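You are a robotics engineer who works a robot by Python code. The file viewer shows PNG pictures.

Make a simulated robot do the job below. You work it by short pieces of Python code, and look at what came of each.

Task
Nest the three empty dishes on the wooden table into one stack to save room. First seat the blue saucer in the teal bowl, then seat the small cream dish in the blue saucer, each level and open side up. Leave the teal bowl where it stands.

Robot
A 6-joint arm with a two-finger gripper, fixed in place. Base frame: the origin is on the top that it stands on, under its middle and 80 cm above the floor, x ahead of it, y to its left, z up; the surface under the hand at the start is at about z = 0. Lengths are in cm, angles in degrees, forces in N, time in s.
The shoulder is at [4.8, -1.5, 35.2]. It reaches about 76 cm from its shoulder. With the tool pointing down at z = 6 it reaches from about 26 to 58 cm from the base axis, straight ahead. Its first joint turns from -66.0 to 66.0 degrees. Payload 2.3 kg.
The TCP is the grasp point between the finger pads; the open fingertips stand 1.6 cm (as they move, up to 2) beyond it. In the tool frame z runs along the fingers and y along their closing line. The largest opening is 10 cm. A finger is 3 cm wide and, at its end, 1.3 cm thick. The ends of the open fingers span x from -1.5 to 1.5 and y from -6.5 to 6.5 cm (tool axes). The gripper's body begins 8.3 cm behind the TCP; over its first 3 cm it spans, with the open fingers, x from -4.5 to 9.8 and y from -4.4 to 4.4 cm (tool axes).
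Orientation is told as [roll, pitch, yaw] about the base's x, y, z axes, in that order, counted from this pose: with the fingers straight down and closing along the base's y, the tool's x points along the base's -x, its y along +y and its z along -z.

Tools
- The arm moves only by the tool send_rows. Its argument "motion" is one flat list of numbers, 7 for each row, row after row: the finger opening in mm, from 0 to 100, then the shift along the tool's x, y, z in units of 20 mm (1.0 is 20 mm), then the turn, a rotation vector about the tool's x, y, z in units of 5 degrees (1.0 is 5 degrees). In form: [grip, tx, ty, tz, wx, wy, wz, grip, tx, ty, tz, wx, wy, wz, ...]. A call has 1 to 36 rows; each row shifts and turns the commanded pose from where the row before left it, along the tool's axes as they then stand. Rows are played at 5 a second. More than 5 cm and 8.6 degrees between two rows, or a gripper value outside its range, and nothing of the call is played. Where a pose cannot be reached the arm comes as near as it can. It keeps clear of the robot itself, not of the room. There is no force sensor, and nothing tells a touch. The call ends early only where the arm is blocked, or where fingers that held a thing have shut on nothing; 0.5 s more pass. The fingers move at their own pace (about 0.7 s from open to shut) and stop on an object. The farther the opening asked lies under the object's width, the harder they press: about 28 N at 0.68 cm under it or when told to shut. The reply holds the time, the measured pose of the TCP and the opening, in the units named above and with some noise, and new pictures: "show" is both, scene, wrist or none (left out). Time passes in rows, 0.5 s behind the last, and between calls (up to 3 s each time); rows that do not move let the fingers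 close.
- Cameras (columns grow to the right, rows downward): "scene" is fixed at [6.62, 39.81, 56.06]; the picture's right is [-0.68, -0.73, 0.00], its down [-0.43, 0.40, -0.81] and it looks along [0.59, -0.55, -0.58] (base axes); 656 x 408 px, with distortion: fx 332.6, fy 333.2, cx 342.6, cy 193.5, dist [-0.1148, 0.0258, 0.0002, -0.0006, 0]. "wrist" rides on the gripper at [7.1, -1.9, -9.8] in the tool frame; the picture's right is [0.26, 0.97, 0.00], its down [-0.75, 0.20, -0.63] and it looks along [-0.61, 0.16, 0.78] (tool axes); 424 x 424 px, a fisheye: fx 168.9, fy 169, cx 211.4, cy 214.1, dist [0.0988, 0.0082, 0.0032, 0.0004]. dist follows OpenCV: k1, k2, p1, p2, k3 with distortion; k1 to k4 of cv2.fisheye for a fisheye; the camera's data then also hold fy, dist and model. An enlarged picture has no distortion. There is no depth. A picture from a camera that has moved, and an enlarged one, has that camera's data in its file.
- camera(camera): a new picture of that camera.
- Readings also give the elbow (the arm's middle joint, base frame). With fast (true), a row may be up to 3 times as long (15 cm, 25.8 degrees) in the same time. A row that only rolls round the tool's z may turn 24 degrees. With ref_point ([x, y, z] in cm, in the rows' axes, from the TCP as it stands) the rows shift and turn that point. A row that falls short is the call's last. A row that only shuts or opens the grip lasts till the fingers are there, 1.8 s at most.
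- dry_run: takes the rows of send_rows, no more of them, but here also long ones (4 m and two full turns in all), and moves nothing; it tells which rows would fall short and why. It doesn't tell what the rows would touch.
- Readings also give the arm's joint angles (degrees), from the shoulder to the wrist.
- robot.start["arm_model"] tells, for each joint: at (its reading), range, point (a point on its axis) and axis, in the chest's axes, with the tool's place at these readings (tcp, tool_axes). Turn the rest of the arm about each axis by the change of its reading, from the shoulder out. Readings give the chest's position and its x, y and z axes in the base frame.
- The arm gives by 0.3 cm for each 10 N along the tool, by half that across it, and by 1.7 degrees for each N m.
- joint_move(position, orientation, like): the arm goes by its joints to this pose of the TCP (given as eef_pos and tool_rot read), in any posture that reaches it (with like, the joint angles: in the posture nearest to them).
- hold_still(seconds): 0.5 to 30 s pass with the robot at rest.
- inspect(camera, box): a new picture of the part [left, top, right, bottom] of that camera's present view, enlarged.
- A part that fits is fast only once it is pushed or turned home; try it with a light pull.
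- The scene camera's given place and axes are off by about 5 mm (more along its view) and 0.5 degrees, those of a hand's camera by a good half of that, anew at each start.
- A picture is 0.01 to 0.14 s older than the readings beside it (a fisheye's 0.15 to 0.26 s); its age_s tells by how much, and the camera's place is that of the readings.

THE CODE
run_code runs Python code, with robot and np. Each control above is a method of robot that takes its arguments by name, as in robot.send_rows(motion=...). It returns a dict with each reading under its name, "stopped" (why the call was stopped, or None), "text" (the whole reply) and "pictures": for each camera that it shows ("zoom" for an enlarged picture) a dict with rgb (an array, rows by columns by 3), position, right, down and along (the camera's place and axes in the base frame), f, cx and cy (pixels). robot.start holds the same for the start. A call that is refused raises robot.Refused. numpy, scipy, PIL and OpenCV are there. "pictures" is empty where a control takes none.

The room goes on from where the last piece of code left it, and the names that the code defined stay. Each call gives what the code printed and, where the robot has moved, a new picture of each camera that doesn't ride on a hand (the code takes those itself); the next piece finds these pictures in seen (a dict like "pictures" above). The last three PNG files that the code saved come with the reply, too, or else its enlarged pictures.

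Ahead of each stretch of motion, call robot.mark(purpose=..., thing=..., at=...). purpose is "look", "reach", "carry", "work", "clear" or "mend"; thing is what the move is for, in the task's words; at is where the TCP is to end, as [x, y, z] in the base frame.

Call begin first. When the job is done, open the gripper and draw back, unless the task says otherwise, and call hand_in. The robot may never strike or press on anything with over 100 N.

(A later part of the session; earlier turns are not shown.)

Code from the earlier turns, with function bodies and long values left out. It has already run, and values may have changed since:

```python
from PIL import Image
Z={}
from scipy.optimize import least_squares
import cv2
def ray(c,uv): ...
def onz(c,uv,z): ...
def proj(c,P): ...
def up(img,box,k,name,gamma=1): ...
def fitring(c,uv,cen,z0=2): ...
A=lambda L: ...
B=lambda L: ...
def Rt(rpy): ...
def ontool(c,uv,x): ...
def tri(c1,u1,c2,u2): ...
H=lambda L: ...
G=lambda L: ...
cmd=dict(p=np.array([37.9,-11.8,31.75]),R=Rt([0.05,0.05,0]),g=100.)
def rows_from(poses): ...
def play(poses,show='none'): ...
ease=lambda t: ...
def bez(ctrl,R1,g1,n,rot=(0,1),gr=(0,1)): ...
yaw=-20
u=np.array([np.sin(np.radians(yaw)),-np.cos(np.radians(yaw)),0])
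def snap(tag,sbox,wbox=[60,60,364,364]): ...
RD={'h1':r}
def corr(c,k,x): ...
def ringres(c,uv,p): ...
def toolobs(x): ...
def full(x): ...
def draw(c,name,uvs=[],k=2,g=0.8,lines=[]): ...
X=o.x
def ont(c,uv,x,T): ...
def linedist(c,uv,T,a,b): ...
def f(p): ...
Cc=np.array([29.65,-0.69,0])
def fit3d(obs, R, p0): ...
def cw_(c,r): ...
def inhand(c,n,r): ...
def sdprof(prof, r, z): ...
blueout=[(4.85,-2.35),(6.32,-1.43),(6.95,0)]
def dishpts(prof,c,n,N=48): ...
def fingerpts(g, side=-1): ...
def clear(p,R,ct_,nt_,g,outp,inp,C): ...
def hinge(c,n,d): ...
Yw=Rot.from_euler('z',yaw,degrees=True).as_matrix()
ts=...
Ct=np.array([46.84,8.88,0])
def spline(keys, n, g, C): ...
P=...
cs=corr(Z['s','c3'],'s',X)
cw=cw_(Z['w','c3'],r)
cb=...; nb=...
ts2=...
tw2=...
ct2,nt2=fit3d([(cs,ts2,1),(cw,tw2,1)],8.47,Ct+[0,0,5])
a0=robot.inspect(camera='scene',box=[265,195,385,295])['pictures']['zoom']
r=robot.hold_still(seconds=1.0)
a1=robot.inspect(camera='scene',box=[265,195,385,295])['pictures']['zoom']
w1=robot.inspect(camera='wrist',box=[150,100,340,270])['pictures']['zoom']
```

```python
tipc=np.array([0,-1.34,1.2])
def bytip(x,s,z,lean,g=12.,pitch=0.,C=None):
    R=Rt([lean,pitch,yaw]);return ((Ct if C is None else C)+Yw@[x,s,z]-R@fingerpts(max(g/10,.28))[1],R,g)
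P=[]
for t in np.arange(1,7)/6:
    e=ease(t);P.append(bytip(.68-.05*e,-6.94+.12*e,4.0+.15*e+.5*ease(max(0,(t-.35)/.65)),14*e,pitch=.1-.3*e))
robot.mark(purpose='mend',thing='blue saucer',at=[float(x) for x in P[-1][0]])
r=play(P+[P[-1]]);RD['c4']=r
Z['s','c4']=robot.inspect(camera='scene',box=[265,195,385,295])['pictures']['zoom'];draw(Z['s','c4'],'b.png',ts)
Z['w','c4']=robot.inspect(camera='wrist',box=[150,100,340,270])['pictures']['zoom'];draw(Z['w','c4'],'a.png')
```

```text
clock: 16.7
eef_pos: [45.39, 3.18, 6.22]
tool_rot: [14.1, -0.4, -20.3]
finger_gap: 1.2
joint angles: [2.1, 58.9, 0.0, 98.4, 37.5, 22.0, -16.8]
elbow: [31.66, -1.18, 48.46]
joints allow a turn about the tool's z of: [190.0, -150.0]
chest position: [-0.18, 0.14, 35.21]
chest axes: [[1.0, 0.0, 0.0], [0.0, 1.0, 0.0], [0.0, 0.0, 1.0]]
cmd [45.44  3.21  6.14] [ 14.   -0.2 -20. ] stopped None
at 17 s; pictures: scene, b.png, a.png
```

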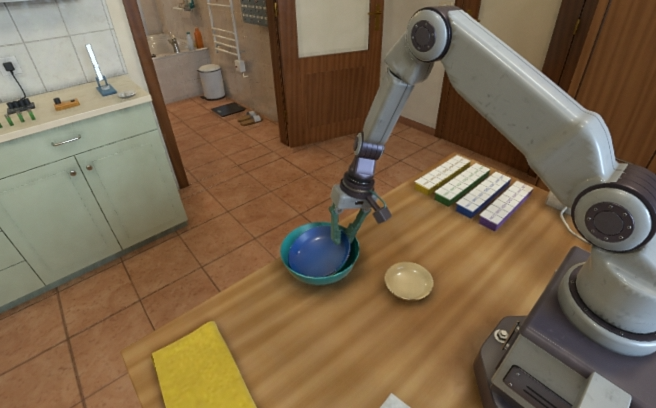

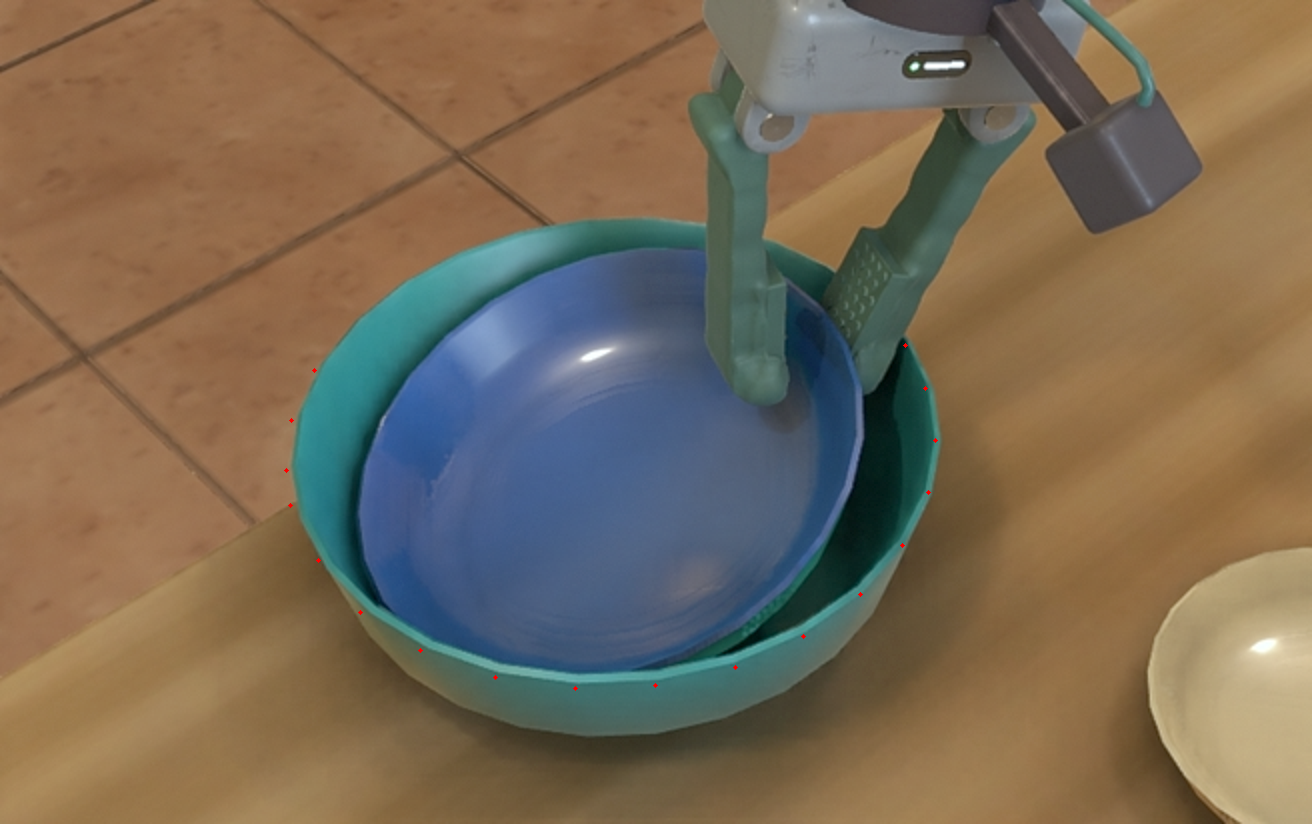

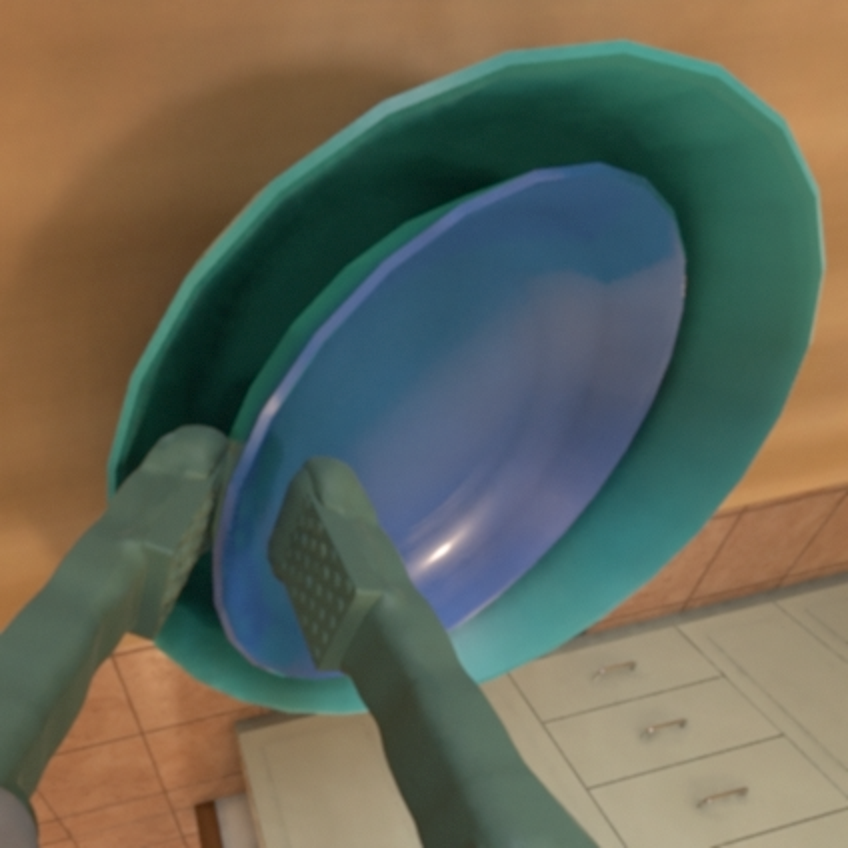

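```python
cs=corr(Z['s','c4'],'s',X);cw=cw_(Z['w','c4'],r)
cb,nb=fit3d([(cs,H([(358,510),(362,466),(381,419),(413,372),(459,325),(515,286),(578,260),(640,248),(695,250),(850,350),(862,395),(862,445),(846,505),(816,560),(775,603),(725,637),(660,665),(378,595),(362,555)]),1),
 (cw,H([(318,332),(385,260),(458,205),(535,170),(600,162),(648,180),(676,215),(686,270),(680,330),(657,398),(618,465),(570,528),(510,590),(470,620),(315,678),(268,674),(235,652),(216,612),(215,550),(232,480),(266,405)]),1)],6.95,Ct+[0,0,4])
ts2=H([(292,465),(298,415),(321,368),(358,320),(408,282),(478,246),(556,224),(638,218),(930,388),(940,438),(933,490),(907,543),(865,591),(808,632),(740,662),(660,680),(580,683),(500,672),(426,645),(365,606),(320,555)])
tw2=H([(106,478),(131,378),(190,270),(272,180),(385,100),(505,52),(625,40),(720,65),(785,118),(820,195),(825,270),(810,345),(778,422),(735,492),(190,675),(235,700),(290,713),(345,714),(520,667),(600,620),(670,562)])
ct2,nt2=fit3d([(cs,ts2,1),(cw,tw2,1)],8.47,Ct+[0,0,5])
print((cb-Ct)@Yw,(ct2-Ct)@Yw,nb@Yw,nt2@Yw)
T=(np.array(r['eef_pos']),Rt(r['tool_rot']));print('tip',(T[0]+T[1]@fingerpts(1.2)[1]-Ct)@Yw)
D=(dishpts(blueout,cb,nb)-Ct)@Yw
for i in range(3): 
    d=D[48*i:48*i+48];print(d[d[:,1].argmin()].round(2),d[d[:,1].argmax()].round(2))
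```

```text
centre [46.81  9.08  4.32] normal [0.057 0.249 0.967] tilt 14.8 rms 0.052
centre [46.76  8.75  4.96] normal [-0.006 -0.013  1.   ] tilt 0.8 rms 0.03
[-0.09770412  0.17543225  4.32192002] [-0.03546652 -0.15028357  4.95956515] [-0.03181205  0.25367288  0.96676681] [-0.00146158 -0.01427926  0.99989698]
tip [ 0.59211046 -6.85889945  4.72732151]
[-0.29 -5.11  3.27] [0.24 4.27 0.83]
[-0.4  -6.29  4.53] [0.29 5.92 1.35]
[-0.48 -6.54  6.07] [0.28 6.89 2.57]
at 17 s; pictures: none, as the robot has not moved
```

```python
def warp_to(c,ref):
    k=ref['f']/c['f'];M=np.array([[k,0,ref['cx']-k*c['cx']],[0,k,ref['cy']-k*c['cy']]])
    return cv2.warpAffine(c['rgb'],M,ref['rgb'].shape[1::-1],flags=cv2.INTER_CUBIC)
now=robot.inspect(camera='scene',box=[272,218,368,290])['pictures']['zoom']
def edges(im):
    im=cv2.GaussianBlur(cv2.resize(im,None,fx=2,fy=2,interpolation=cv2.INTER_CUBIC).astype(np.float32),(0,0),1)
    d=im[...,1]-im[...,0];return np.clip(np.hypot(cv2.Sobel(d,-1,1,0),cv2.Sobel(d,-1,0,1))*2.5,0,255)
e0=edges(Z['s','teal2']['rgb']);e1=edges(now['rgb'])
Image.fromarray(np.dstack([e0,e1,e1]).astype(np.uint8)).save('c.png')
draw(robot.inspect(camera='wrist',box=[160,140,260,250])['pictures']['zoom'],'a.png',g=.6)
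```

```text
at 17 s; pictures: c.png, a.png
```

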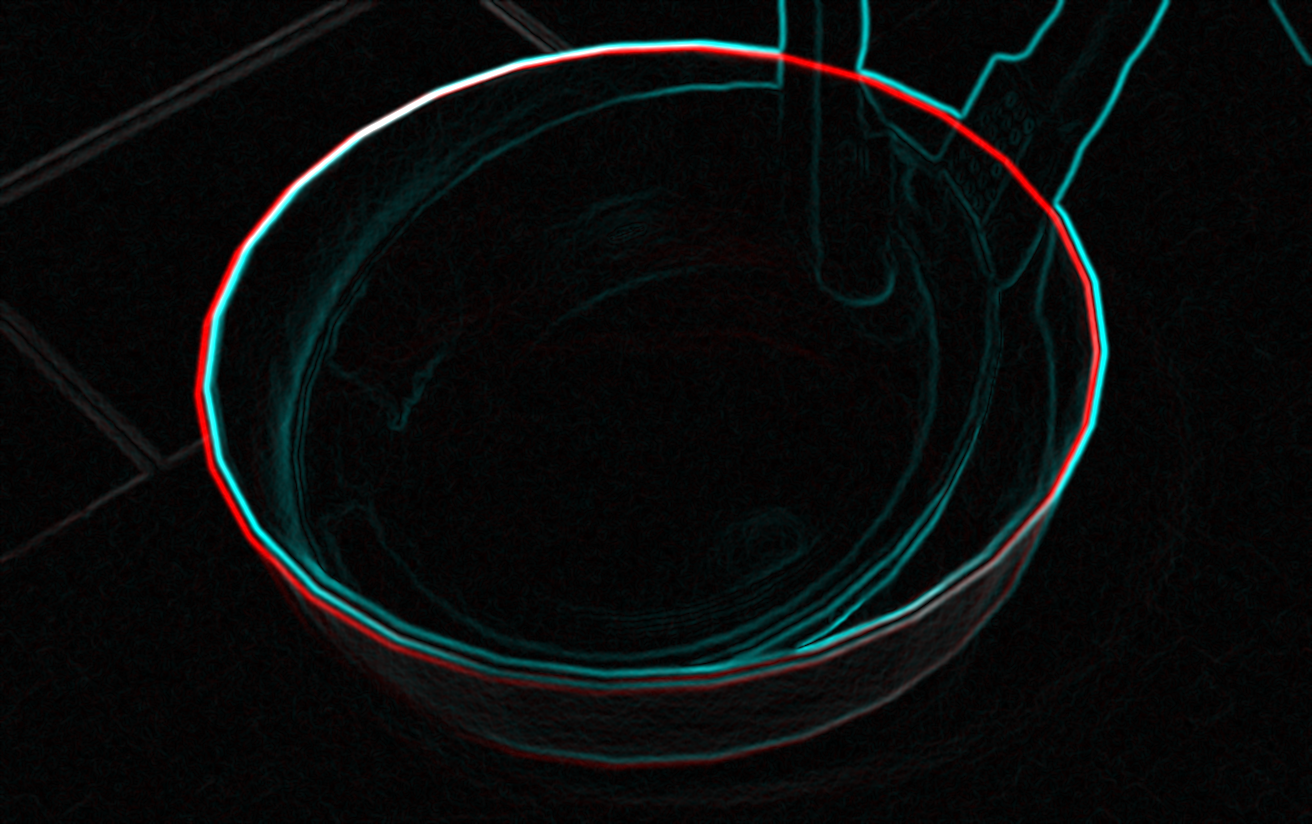

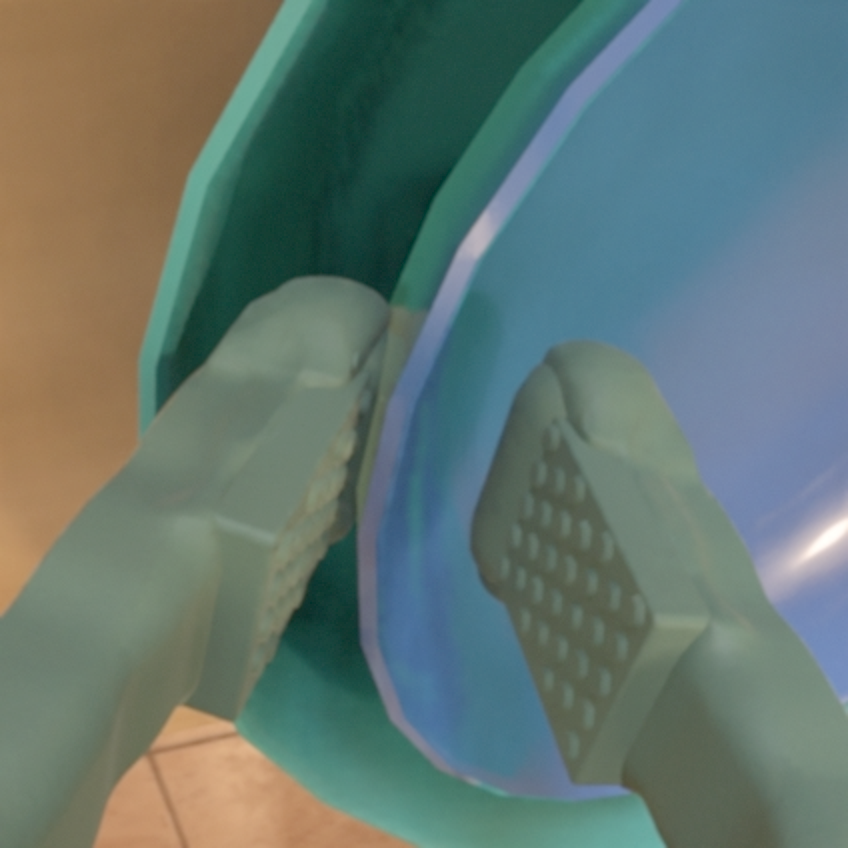

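```python
path=[(-6.87,4.68,12.5),(-6.95,4.76,10.5),(-7.03,4.88,8.5),(-7.12,5.03,7.5),(-7.22,5.2,7),(-7.36,5.42,7),(-7.58,5.75,7),(-7.85,6.4,7.5),(-8.1,7.5,8.5),(-8.35,8.9,9.5),(-8.5,9.9,10),(-8.55,10.3,10)]
P=[bytip(.63,s,z,l,pitch=-.1) for s,z,l in path]
robot.mark(purpose='clear',thing='blue saucer',at=[float(x) for x in P[-1][0]])
r=play(P+[P[-1]]);RD['c5']=r
Z['s','c5']=robot.inspect(camera='scene',box=[265,195,385,295])['pictures']['zoom'];draw(Z['s','c5'],'b.png',ts)
Z['w','c5']=robot.inspect(camera='wrist',box=[160,70,350,250])['pictures']['zoom'];draw(Z['w','c5'],'a.png')
```

```text
clock: 19.6
eef_pos: [44.91, 1.83, 12.0]
tool_rot: [9.9, -0.2, -19.8]
finger_gap: 1.2
joint angles: [2.2, 49.3, 0.0, 100.6, 19.8, 28.4, 0.3]
elbow: [28.98, -1.1, 52.53]
joints allow a turn about the tool's z of: [170.0, -170.0]
chest position: [-0.18, 0.14, 35.21]
chest axes: [[1.0, 0.0, 0.0], [0.0, 1.0, 0.0], [0.0, 0.0, 1.0]]
cmd [44.89  1.67 11.72] [ 10.   -0.1 -20. ] stopped None
at 20 s; pictures: scene, b.png, a.png
```

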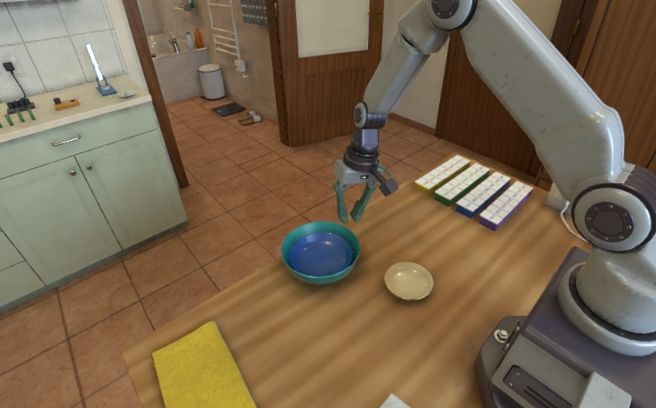

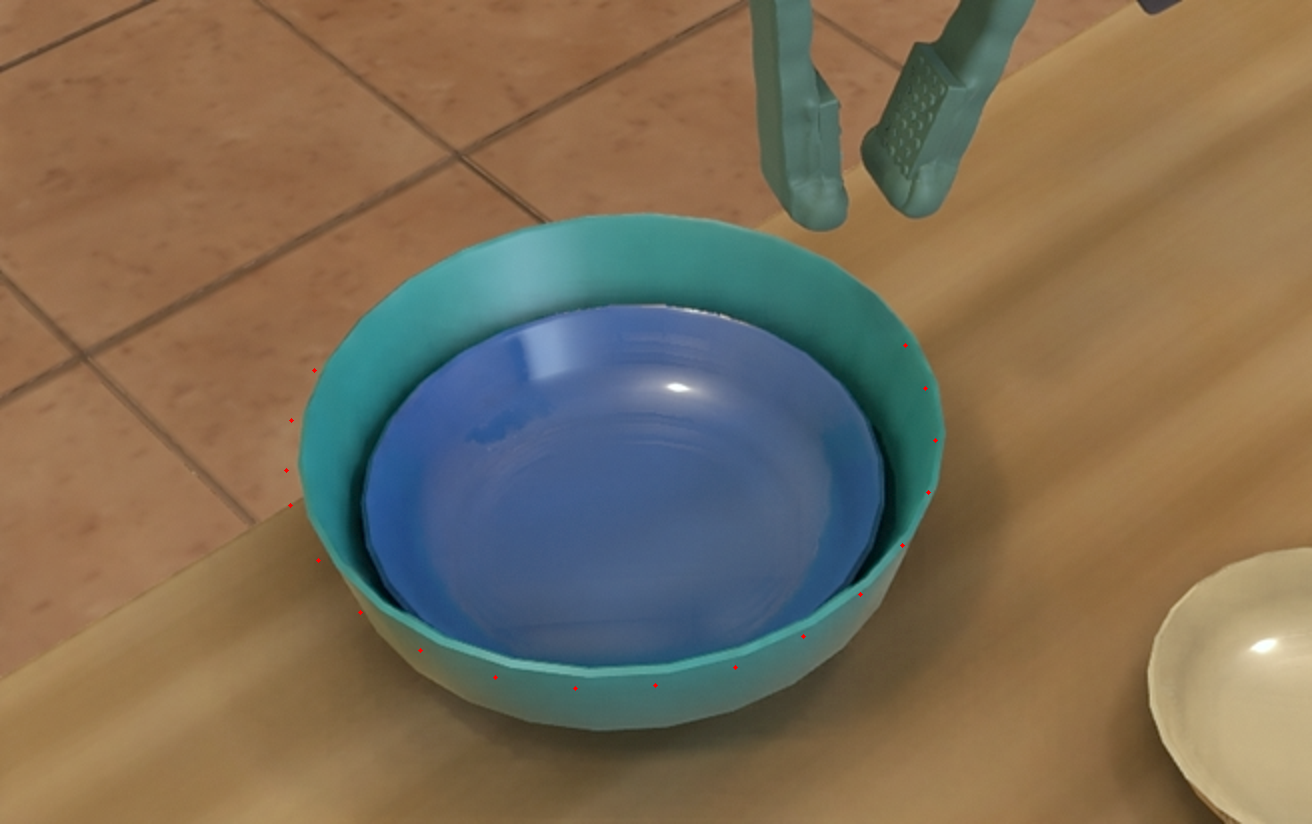

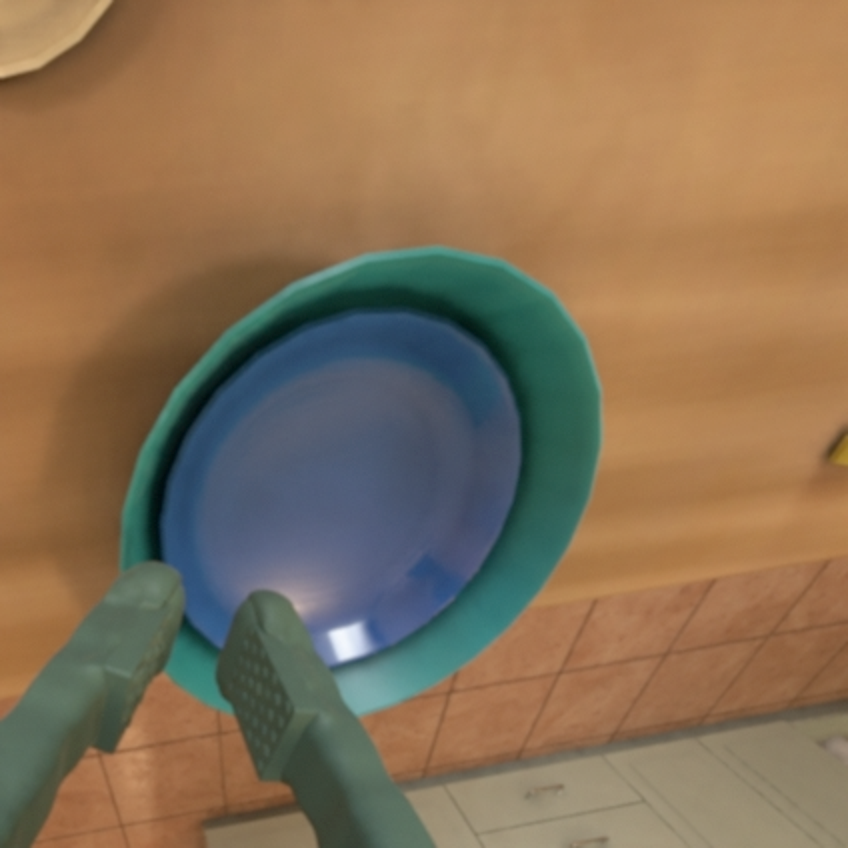

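```python
cs=corr(Z['s','c5'],'s',X);cw=cw_(Z['w','c5'],r)
bs=H([(362,505),(367,462),(386,418),(420,379),(463,349),(518,324),(580,308),(645,304),(710,313),(770,333),(820,362),(857,402),(879,448),(884,495),(873,543),(368,548),(390,590)])
cb,nb=fit3d([(cs,bs,1),
 (cw,H([(160,525),(168,475),(190,427),(225,381),(268,346),(312,322),(360,310),(408,310),(452,323),(487,350),(511,390),(521,437),(518,488),(500,538),(468,585),(425,625),(378,652),(345,665),(200,630)]),1)],6.95,Ct+[0,0,3])
ts2=H([(298,458),(304,408),(328,361),(365,314),(415,277),(483,242),(560,220),(640,213),(780,235),(870,285),(912,332),(936,381),(945,430),(938,482),(911,534),(869,582),(813,623),(745,653),(665,670),(586,675),(506,664),(432,637),(371,597),(328,549)])
tw2=H([(120,540),(128,485),(148,435),(176,387),(228,329),(290,285),(365,254),(435,246),(500,259),(552,292),(585,340),(602,400),(600,460),(583,520),(550,580),(505,635),(450,676),(390,707),(215,709),(178,685)])
ct2,nt2=fit3d([(cs,ts2,1),(cw,tw2,1)],8.47,Ct+[0,0,5])
print(least_squares(lambda p:ringres(cs,ts2,np.r_[p[:2],4.86,p[2]]),[46.8,8.9,8.4]).x.round(2))
Z['w5','cream']=robot.inspect(camera='wrist',box=[110,15,220,115])['pictures']['zoom'];draw(Z['w5','cream'],'a.png')
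zb=robot.inspect(camera='scene',box=[370,230,656,408])['pictures']['zoom'];draw(zb,'b.png')
```

```text
centre [46.8   8.53  2.69] normal [-0.022 -0.003  1.   ] tilt 1.3 rms 0.063
centre [46.87  8.39  4.83] normal [ 0.005 -0.002  1.   ] tilt 0.3 rms 0.051
[46.91  8.41  8.46]
at 20 s; pictures: a.png, b.png
```

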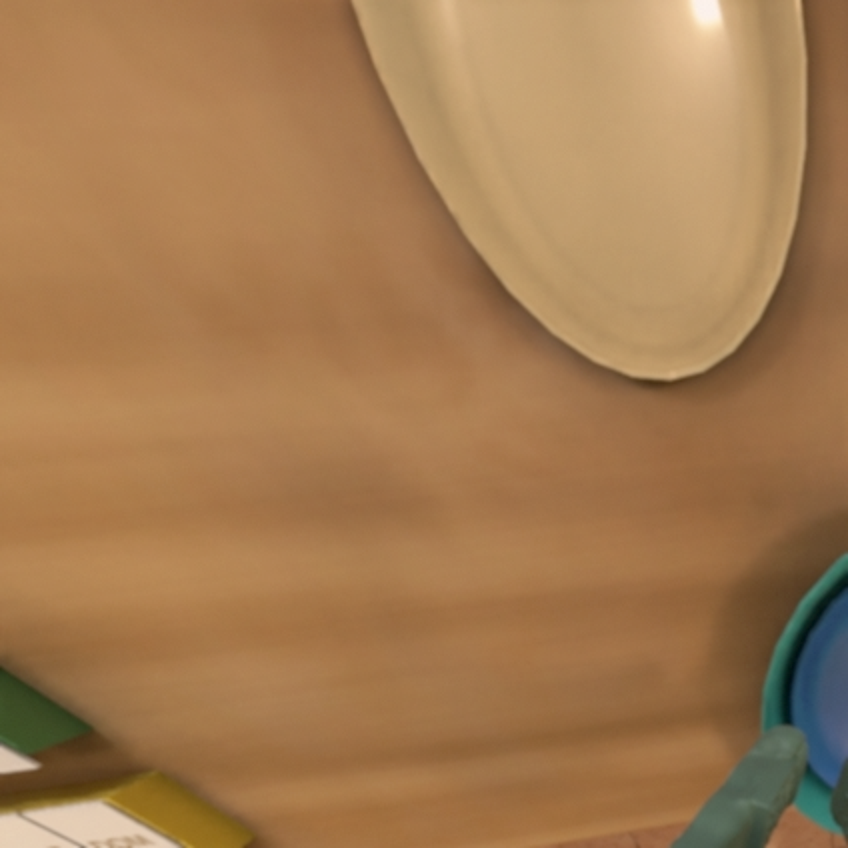

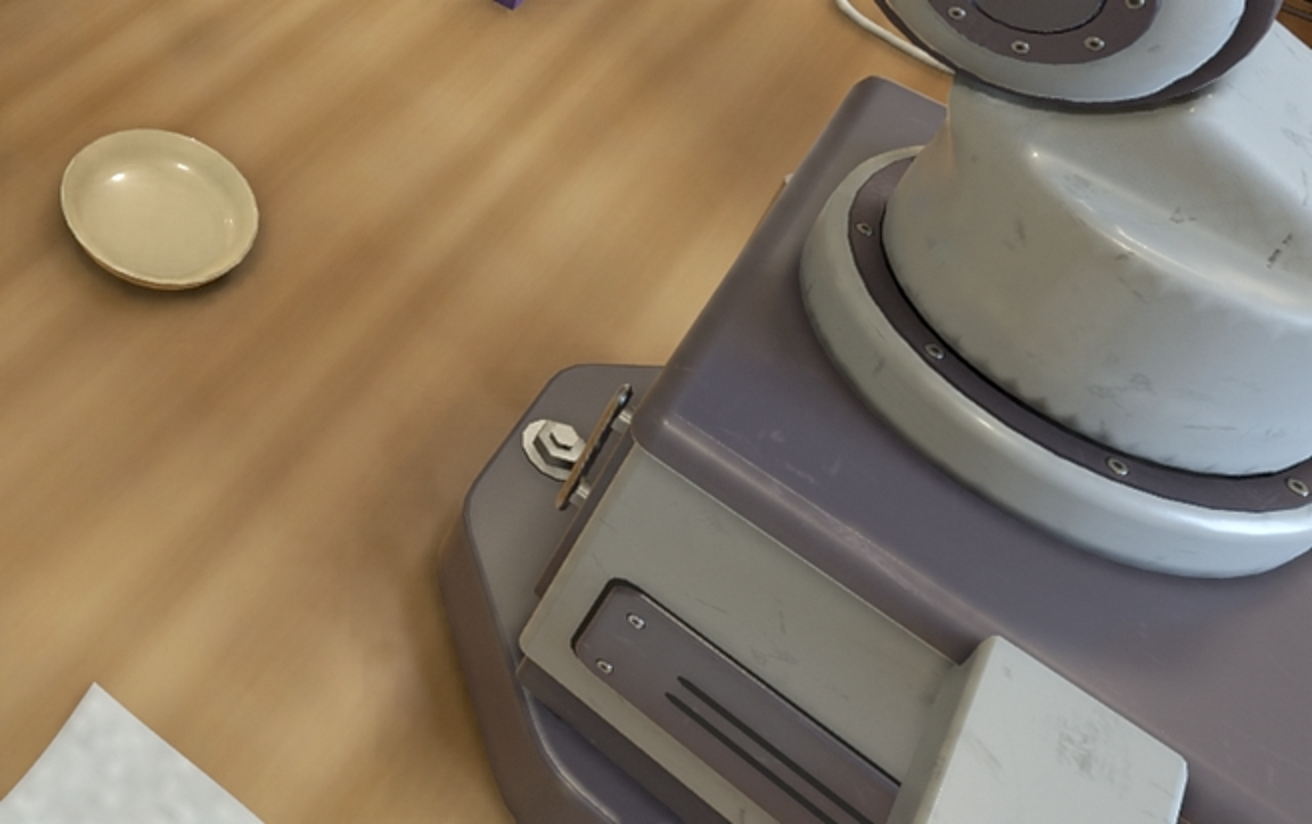

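```python
Cs=np.array([46.82,8.5,0]);Ct2=np.array([46.88,8.40,0])
def phase(P):
    a=np.degrees(np.arctan2(P[:,1],P[:,0]));return np.sort(a).round(1),np.degrees(np.angle(np.exp(1j*np.radians(a)*24).mean()))/24
# facet phase of the saucer as it settled in the pinch (tool x = 0 deg)
c=cw_(Z['w','c2'],RD['c2']);d=ray(c,H([(495,213),(585,181),(665,173),(728,192),(770,230),(790,285),(402,273),(327,345)]))
cc=np.array([46.98,9.25,4.19]);nn=np.array([.018,.137,.99]);Q=c['position']+d*(((cc-c['position'])@nn)/(d@nn))[:,None]-cc
print(phase(Q@Yw))
Bc=lambda L:[((x+.5)/3-.5+140,(y+.5)/3-.5+60) for x,y in L]
Q=onz(corr(Z['s','cream'],'s',X),Bc([(85,322),(91,400),(101,250),(138,183),(195,125),(972,355),(990,432),(986,510),(958,583),(908,647),(640,753),(530,750),(435,43),(530,47)]),1.7)-Cc
print(phase(Q),np.hypot(Q[:,0],Q[:,1]).round(2))
```

```text
(array([-169.9, -157.6, -145.2, -132. , -119.4,  150.9,  164.7,  177.6]), np.float64(0.8220816725310957))
(array([-179.4, -166.8, -154.2, -141.6, -129.3,  -51.7,  -38.8,   -0.6,
         12.8,   25.8,   38.2,   50.8,  127.5,  140.8]), np.float64(-6.436688577798748)) [5.01 5.   5.   4.99 4.99 5.01 5.02 5.02 5.01 5.   4.98 5.01 4.99 4.97]
at 20 s; pictures: none, as the robot has not moved
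```

```python
Rg=Rt([15,0,yaw])
pinch=Cc+u*4.48+[0,0,1.22]
tg=pinch-Rg[:,2]*1.06;hov=tg-Rg[:,2]*3.0
P=bez([cmd['p']+[-8,-4,1.5],hov-Rg[:,2]*6,hov],Rg,12.,12)
d=robot.dry_run(motion=rows_from(P+[(tg,Rg,12.)]));print(d['text'],tg)
if 'every row is in reach' in d['text']:
    robot.mark(purpose='reach',thing='small cream dish',at=[float(x) for x in tg])
    r=play(P+[P[-1]]);RD['k1']=r
    Z['s','k1']=robot.inspect(camera='scene',box=[375,240,465,310])['pictures']['zoom'];draw(Z['s','k1'],'b.png')
    Z['w','k1']=robot.inspect(camera='wrist',box=[160,110,310,260])['pictures']['zoom'];draw(Z['w','k1'],'a.png',g=1)
```

```text
every row is in reach [28.02391715 -5.15762591  2.24388138]
clock: 22.5
eef_pos: [27.67, -5.76, 5.28]
tool_rot: [14.9, 0.1, -20.0]
finger_gap: 1.2
joint angles: [22.9, 55.0, 0.0, 137.4, 126.9, 18.7, -131.4]
elbow: [28.2, -12.25, 50.34]
joints allow a turn about the tool's z of: [300.0, -40.0]
chest position: [-0.18, 0.14, 35.21]
chest axes: [[1.0, 0.0, 0.0], [0.0, 1.0, 0.0], [0.0, 0.0, 1.0]]
cmd [27.76 -5.89  5.14] [ 15.   0. -20.] stopped None
at 23 s; pictures: scene, b.png, a.png
```

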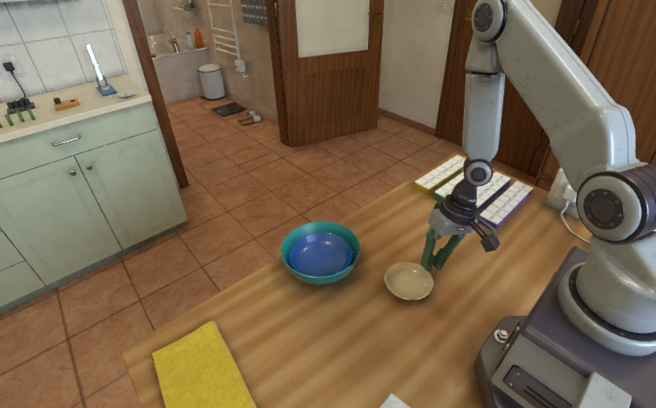

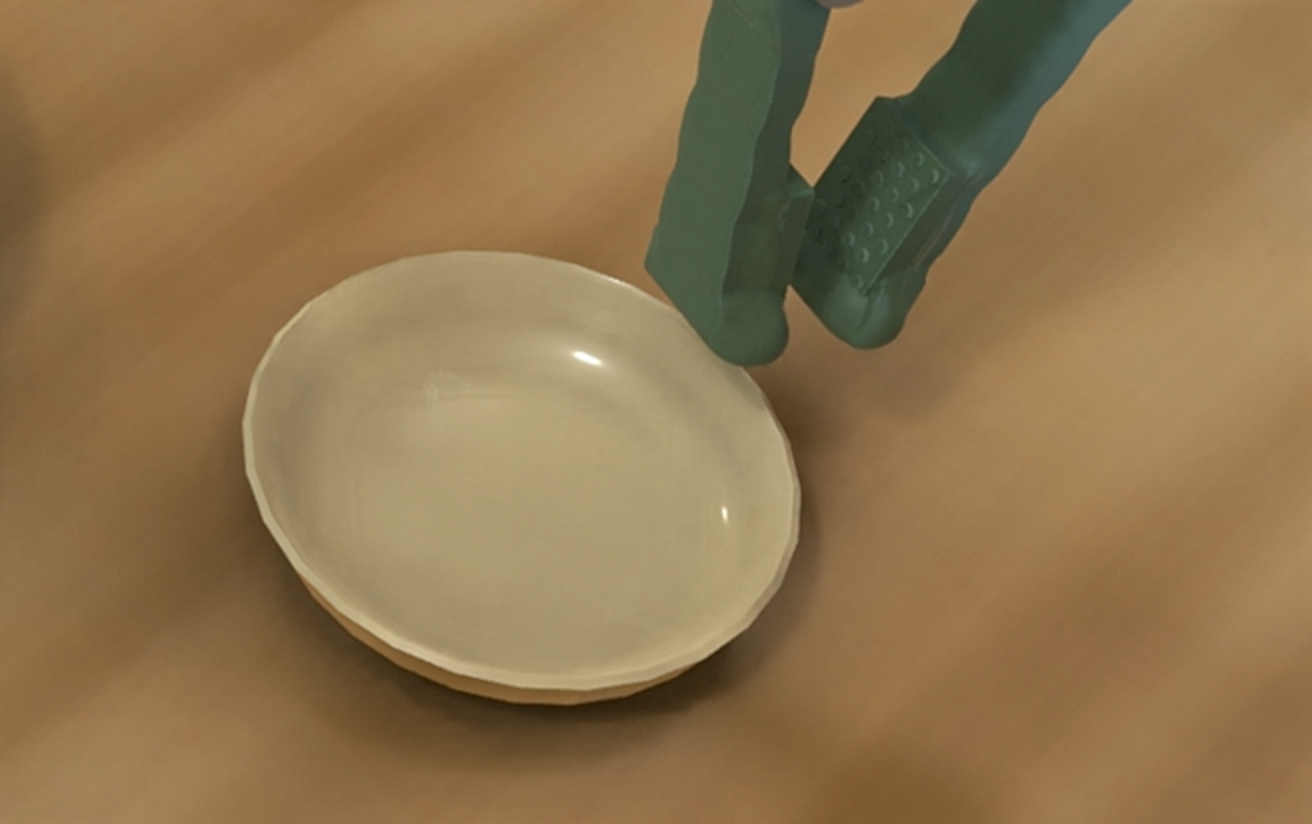

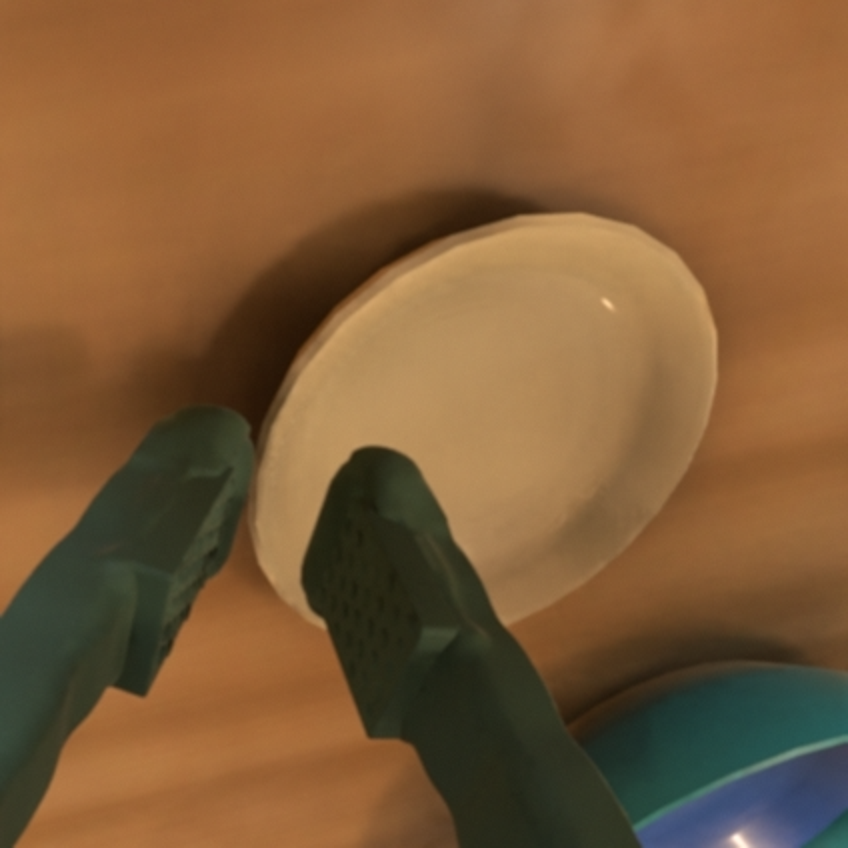

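```python
cs=corr(Z['s','k1'],'s',X);cw=cw_(Z['w','k1'],r)
ks=H([(243,427),(246,475),(252,380),(276,337),(312,300),(357,273),(408,257),(465,250),(525,253),(584,266),(640,288),(765,398),(790,445),(801,495),(799,545),(782,590),(749,630),(703,661),(645,681),(580,691),(515,687),(449,671),(388,645),(333,609),(292,567),(263,523)])
kw=H([(249,510),(255,455),(276,397),(310,343),(355,298),(405,260),(460,232),(522,214),(580,212),(632,224),(676,252),(704,290),(718,338),(716,392),(698,447),(668,503),(625,553),(573,594),(520,622),(315,624),(282,599),(258,560)])
cc,nc=fit3d([(cs,ks,1),(cw,kw,1)],5.0,Cc+[0,0,1.7])
print(least_squares(lambda p:ringres(cw,kw,np.r_[p,5.0]),Cc+[0,0,1.7]).x.round(2),least_squares(lambda p:ringres(cw,kw,np.r_[p[:2],1.7,p[2]]),Cc+[0,0,5]).x.round(2))
T=(np.array(r['eef_pos']),Rt(r['tool_rot']))
for a,b in [((947,172),(168,577)),((877,96),(146,696)),((812,191),(421,628))]:
    print([((v-T[0])@T[1]).round(2) for v in tri(cs,H(a),cw,H(b))])
```

```text
centre [29.68 -0.73  1.64] normal [-0.001  0.002  1.   ] tilt 0.1 rms 0.032
[29.74 -0.72  1.63] [29.68 -0.76  4.97]
[array([ 0.77, -1.71, -2.05]), array([ 0.85, -1.72, -2.  ])]
[array([-1.23, -1.67, -2.09]), array([-1.17, -1.66, -2.02])]
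[array([ 0.8 ,  1.45, -2.04]), array([ 0.86,  1.44, -1.99])]
at 23 s; pictures: none, as the robot has not moved
```

```python
pinch=np.array([29.62,-0.66,0])+u*4.5+[0,0,1.17]
tg=pinch-Rg[:,2]*1.06
robot.mark(purpose='reach',thing='small cream dish',at=[float(x) for x in tg])
P=bez([tg],Rg,12.,5)
r=play(P+[P[-1]]);RD['k2']=r
Z['s','k2']=robot.inspect(camera='scene',box=[375,240,465,310])['pictures']['zoom'];draw(Z['s','k2'],'b.png',ks)
Z['w','k2']=robot.inspect(camera='wrist',box=[160,110,310,260])['pictures']['zoom'];draw(Z['w','k2'],'a.png',g=.8)
```

```text
clock: 23.8
eef_pos: [27.97, -5.13, 2.18]
tool_rot: [14.8, 0.2, -20.0]
finger_gap: 1.2
joint angles: [21.3, 62.0, 0.0, 134.3, 135.8, 21.5, -139.3]
elbow: [30.26, -11.85, 47.13]
joints allow a turn about the tool's z of: [310.0, -30.0]
chest position: [-0.18, 0.14, 35.21]
chest axes: [[1.0, 0.0, 0.0], [0.0, 1.0, 0.0], [0.0, 0.0, 1.0]]
cmd [27.99 -5.15  2.19] [ 15.   0. -20.] stopped None
at 24 s; pictures: scene, b.png, a.png
```

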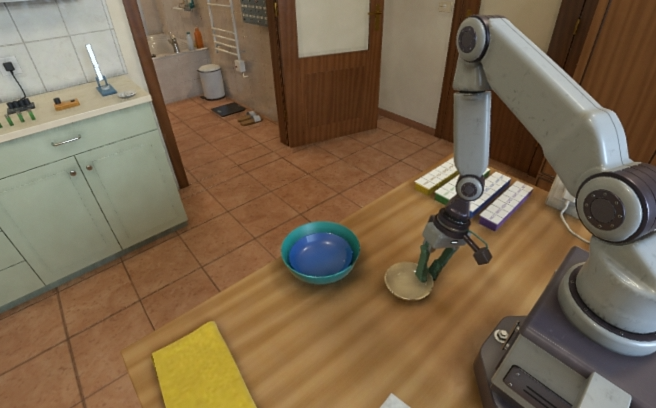

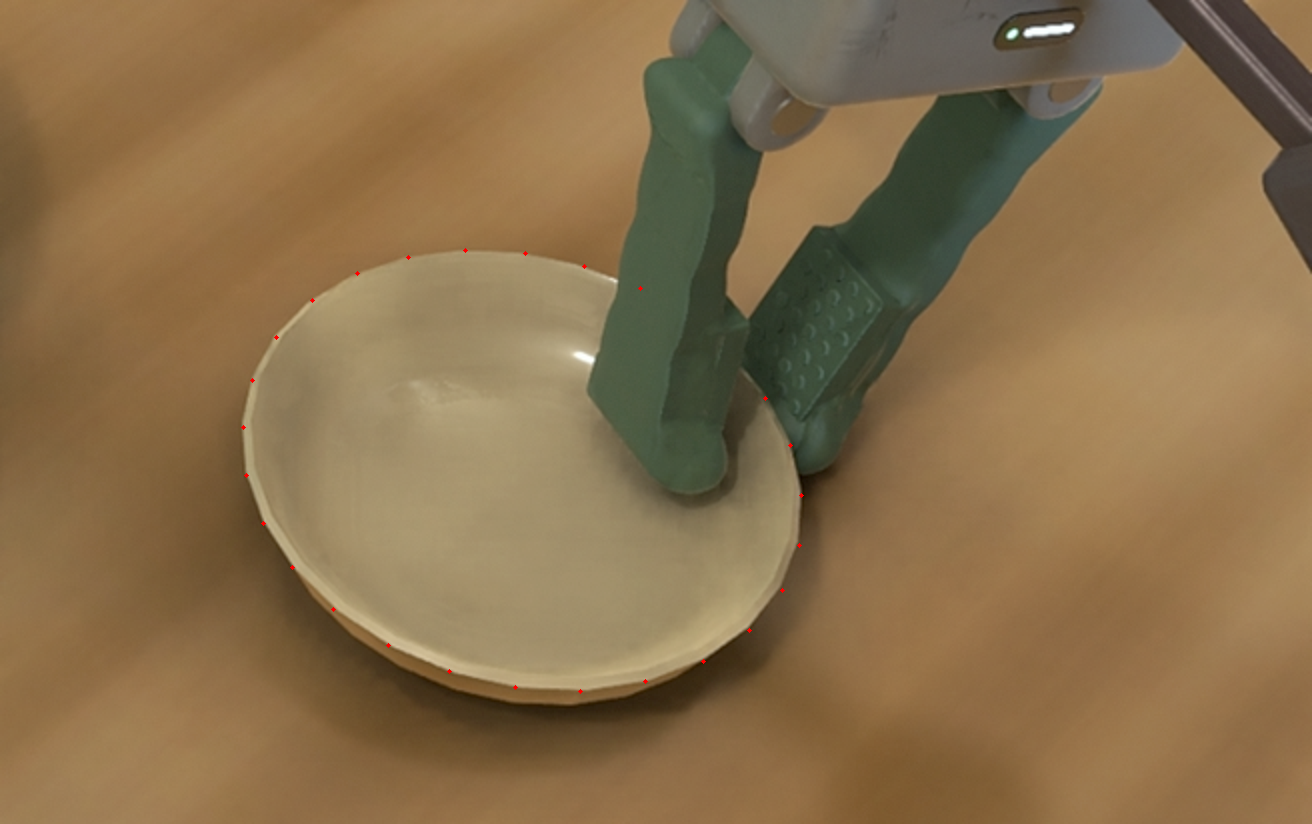

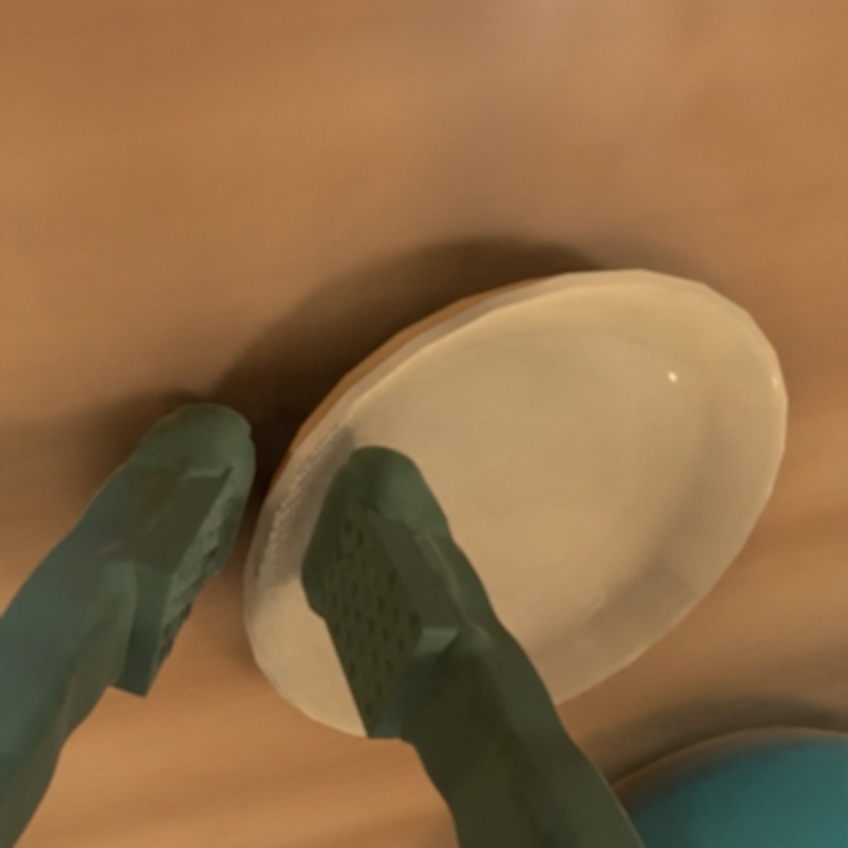

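```python
r=play([(cmd['p'],cmd['R'],0.)]);RD['k3']=r
Z['s','k3']=robot.inspect(camera='scene',box=[375,240,465,310])['pictures']['zoom'];draw(Z['s','k3'],'b.png',ks)
Z['w','k3']=robot.inspect(camera='wrist',box=[160,110,310,260])['pictures']['zoom'];draw(Z['w','k3'],'a.png',g=.8)
```

```text
clock: 24.6
eef_pos: [27.98, -5.13, 2.21]
tool_rot: [15.0, 0.1, -20.0]
finger_gap: 0.65
joint angles: [21.5, 62.0, 0.0, 134.3, 135.4, 21.7, -139.0]
elbow: [30.26, -11.94, 46.97]
joints allow a turn about the tool's z of: [310.0, -30.0]
chest position: [-0.18, 0.14, 35.21]
chest axes: [[1.0, 0.0, 0.0], [0.0, 1.0, 0.0], [0.0, 0.0, 1.0]]
cmd [27.99 -5.15  2.19] [ 15.   0. -20.] stopped None
at 25 s; pictures: scene, b.png, a.png
```

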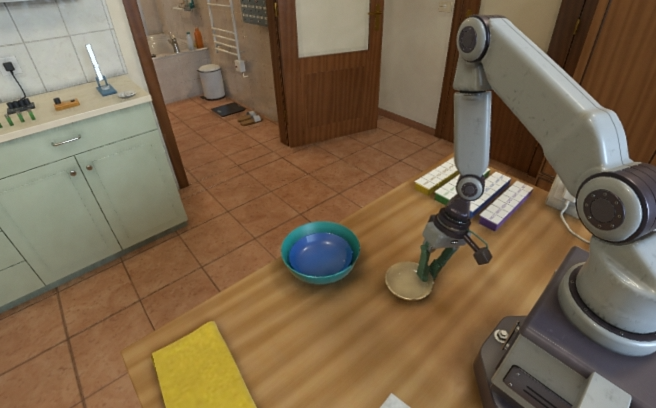

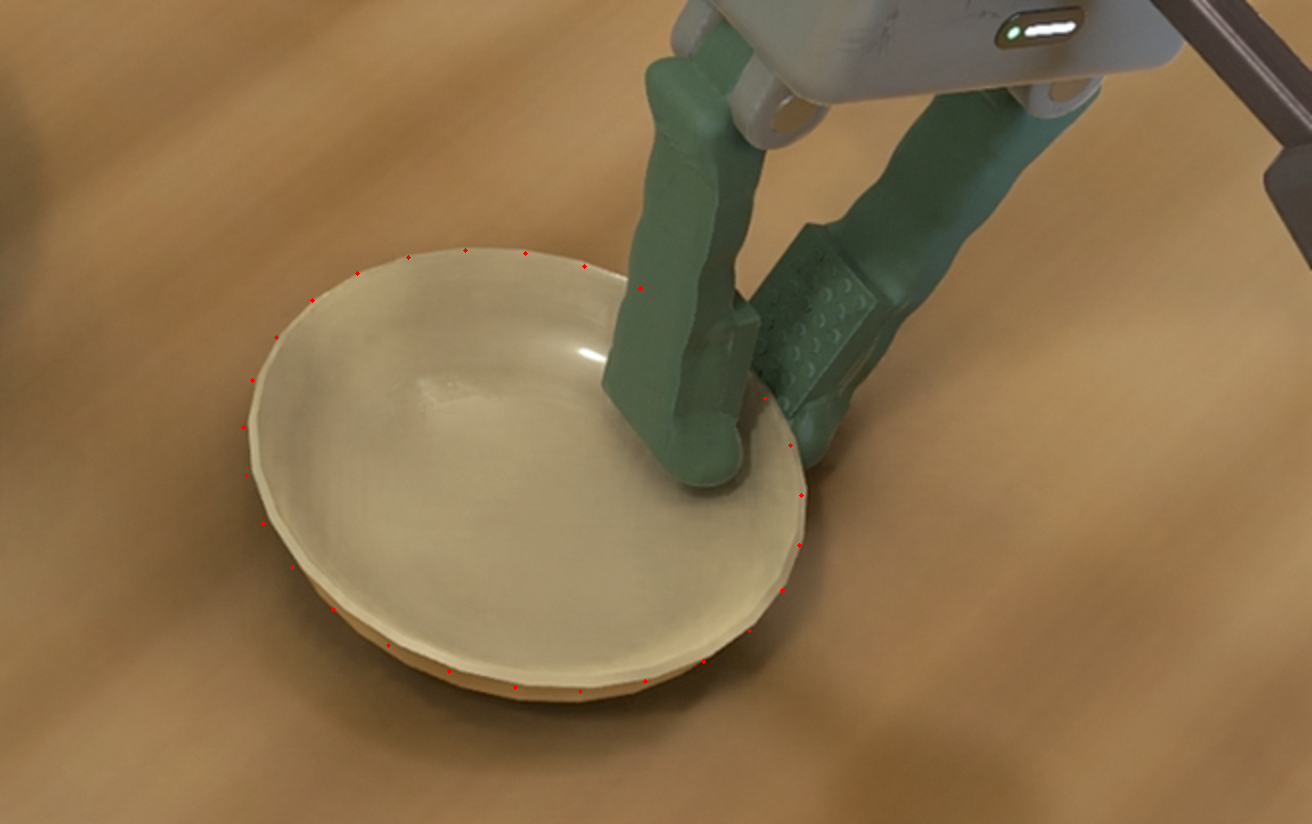

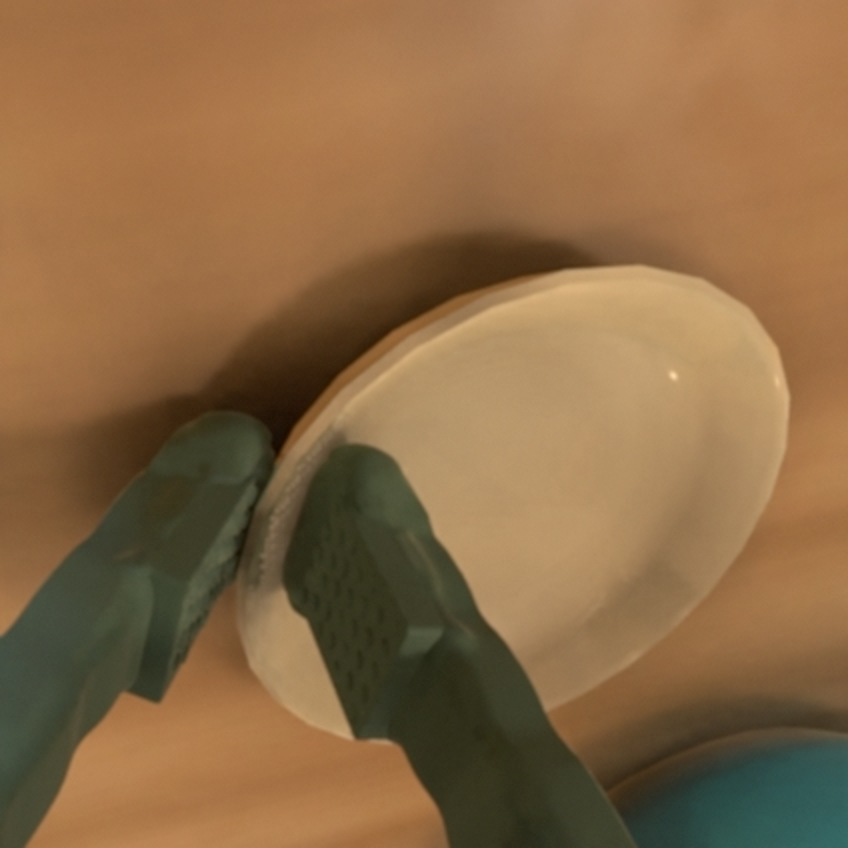

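```python
robot.mark(purpose='carry',thing='small cream dish',at=[float(x) for x in Cs+u*4.0+[0,0,3.6]])
P=bez([cmd['p']+[0,0,2.5],cmd['p']+[0.6,0.4,5.0]],Rt([21,0,yaw]),0,7)
r=play(P+[P[-1]]);RD['k4']=r
Z['s','k4']=robot.inspect(camera='scene',box=[370,225,470,305])['pictures']['zoom'];draw(Z['s','k4'],'b.png')
Z['w','k4']=robot.inspect(camera='wrist',box=[160,110,310,260])['pictures']['zoom'];draw(Z['w','k4'],'a.png',g=.8)
```

```text
clock: 26.5
eef_pos: [28.72, -4.59, 7.13]
tool_rot: [21.2, -0.2, -20.1]
finger_gap: 0.53
joint angles: [24.4, 51.8, 0.0, 137.6, 109.6, 22.4, -115.9]
elbow: [27.69, -12.26, 51.21]
joints allow a turn about the tool's z of: [290.0, -50.0]
chest position: [-0.18, 0.14, 35.21]
chest axes: [[1.0, 0.0, 0.0], [0.0, 1.0, 0.0], [0.0, 0.0, 1.0]]
cmd [28.59 -4.75  7.19] [ 21.   0. -20.] stopped None
at 27 s; pictures: scene, b.png, a.png
```

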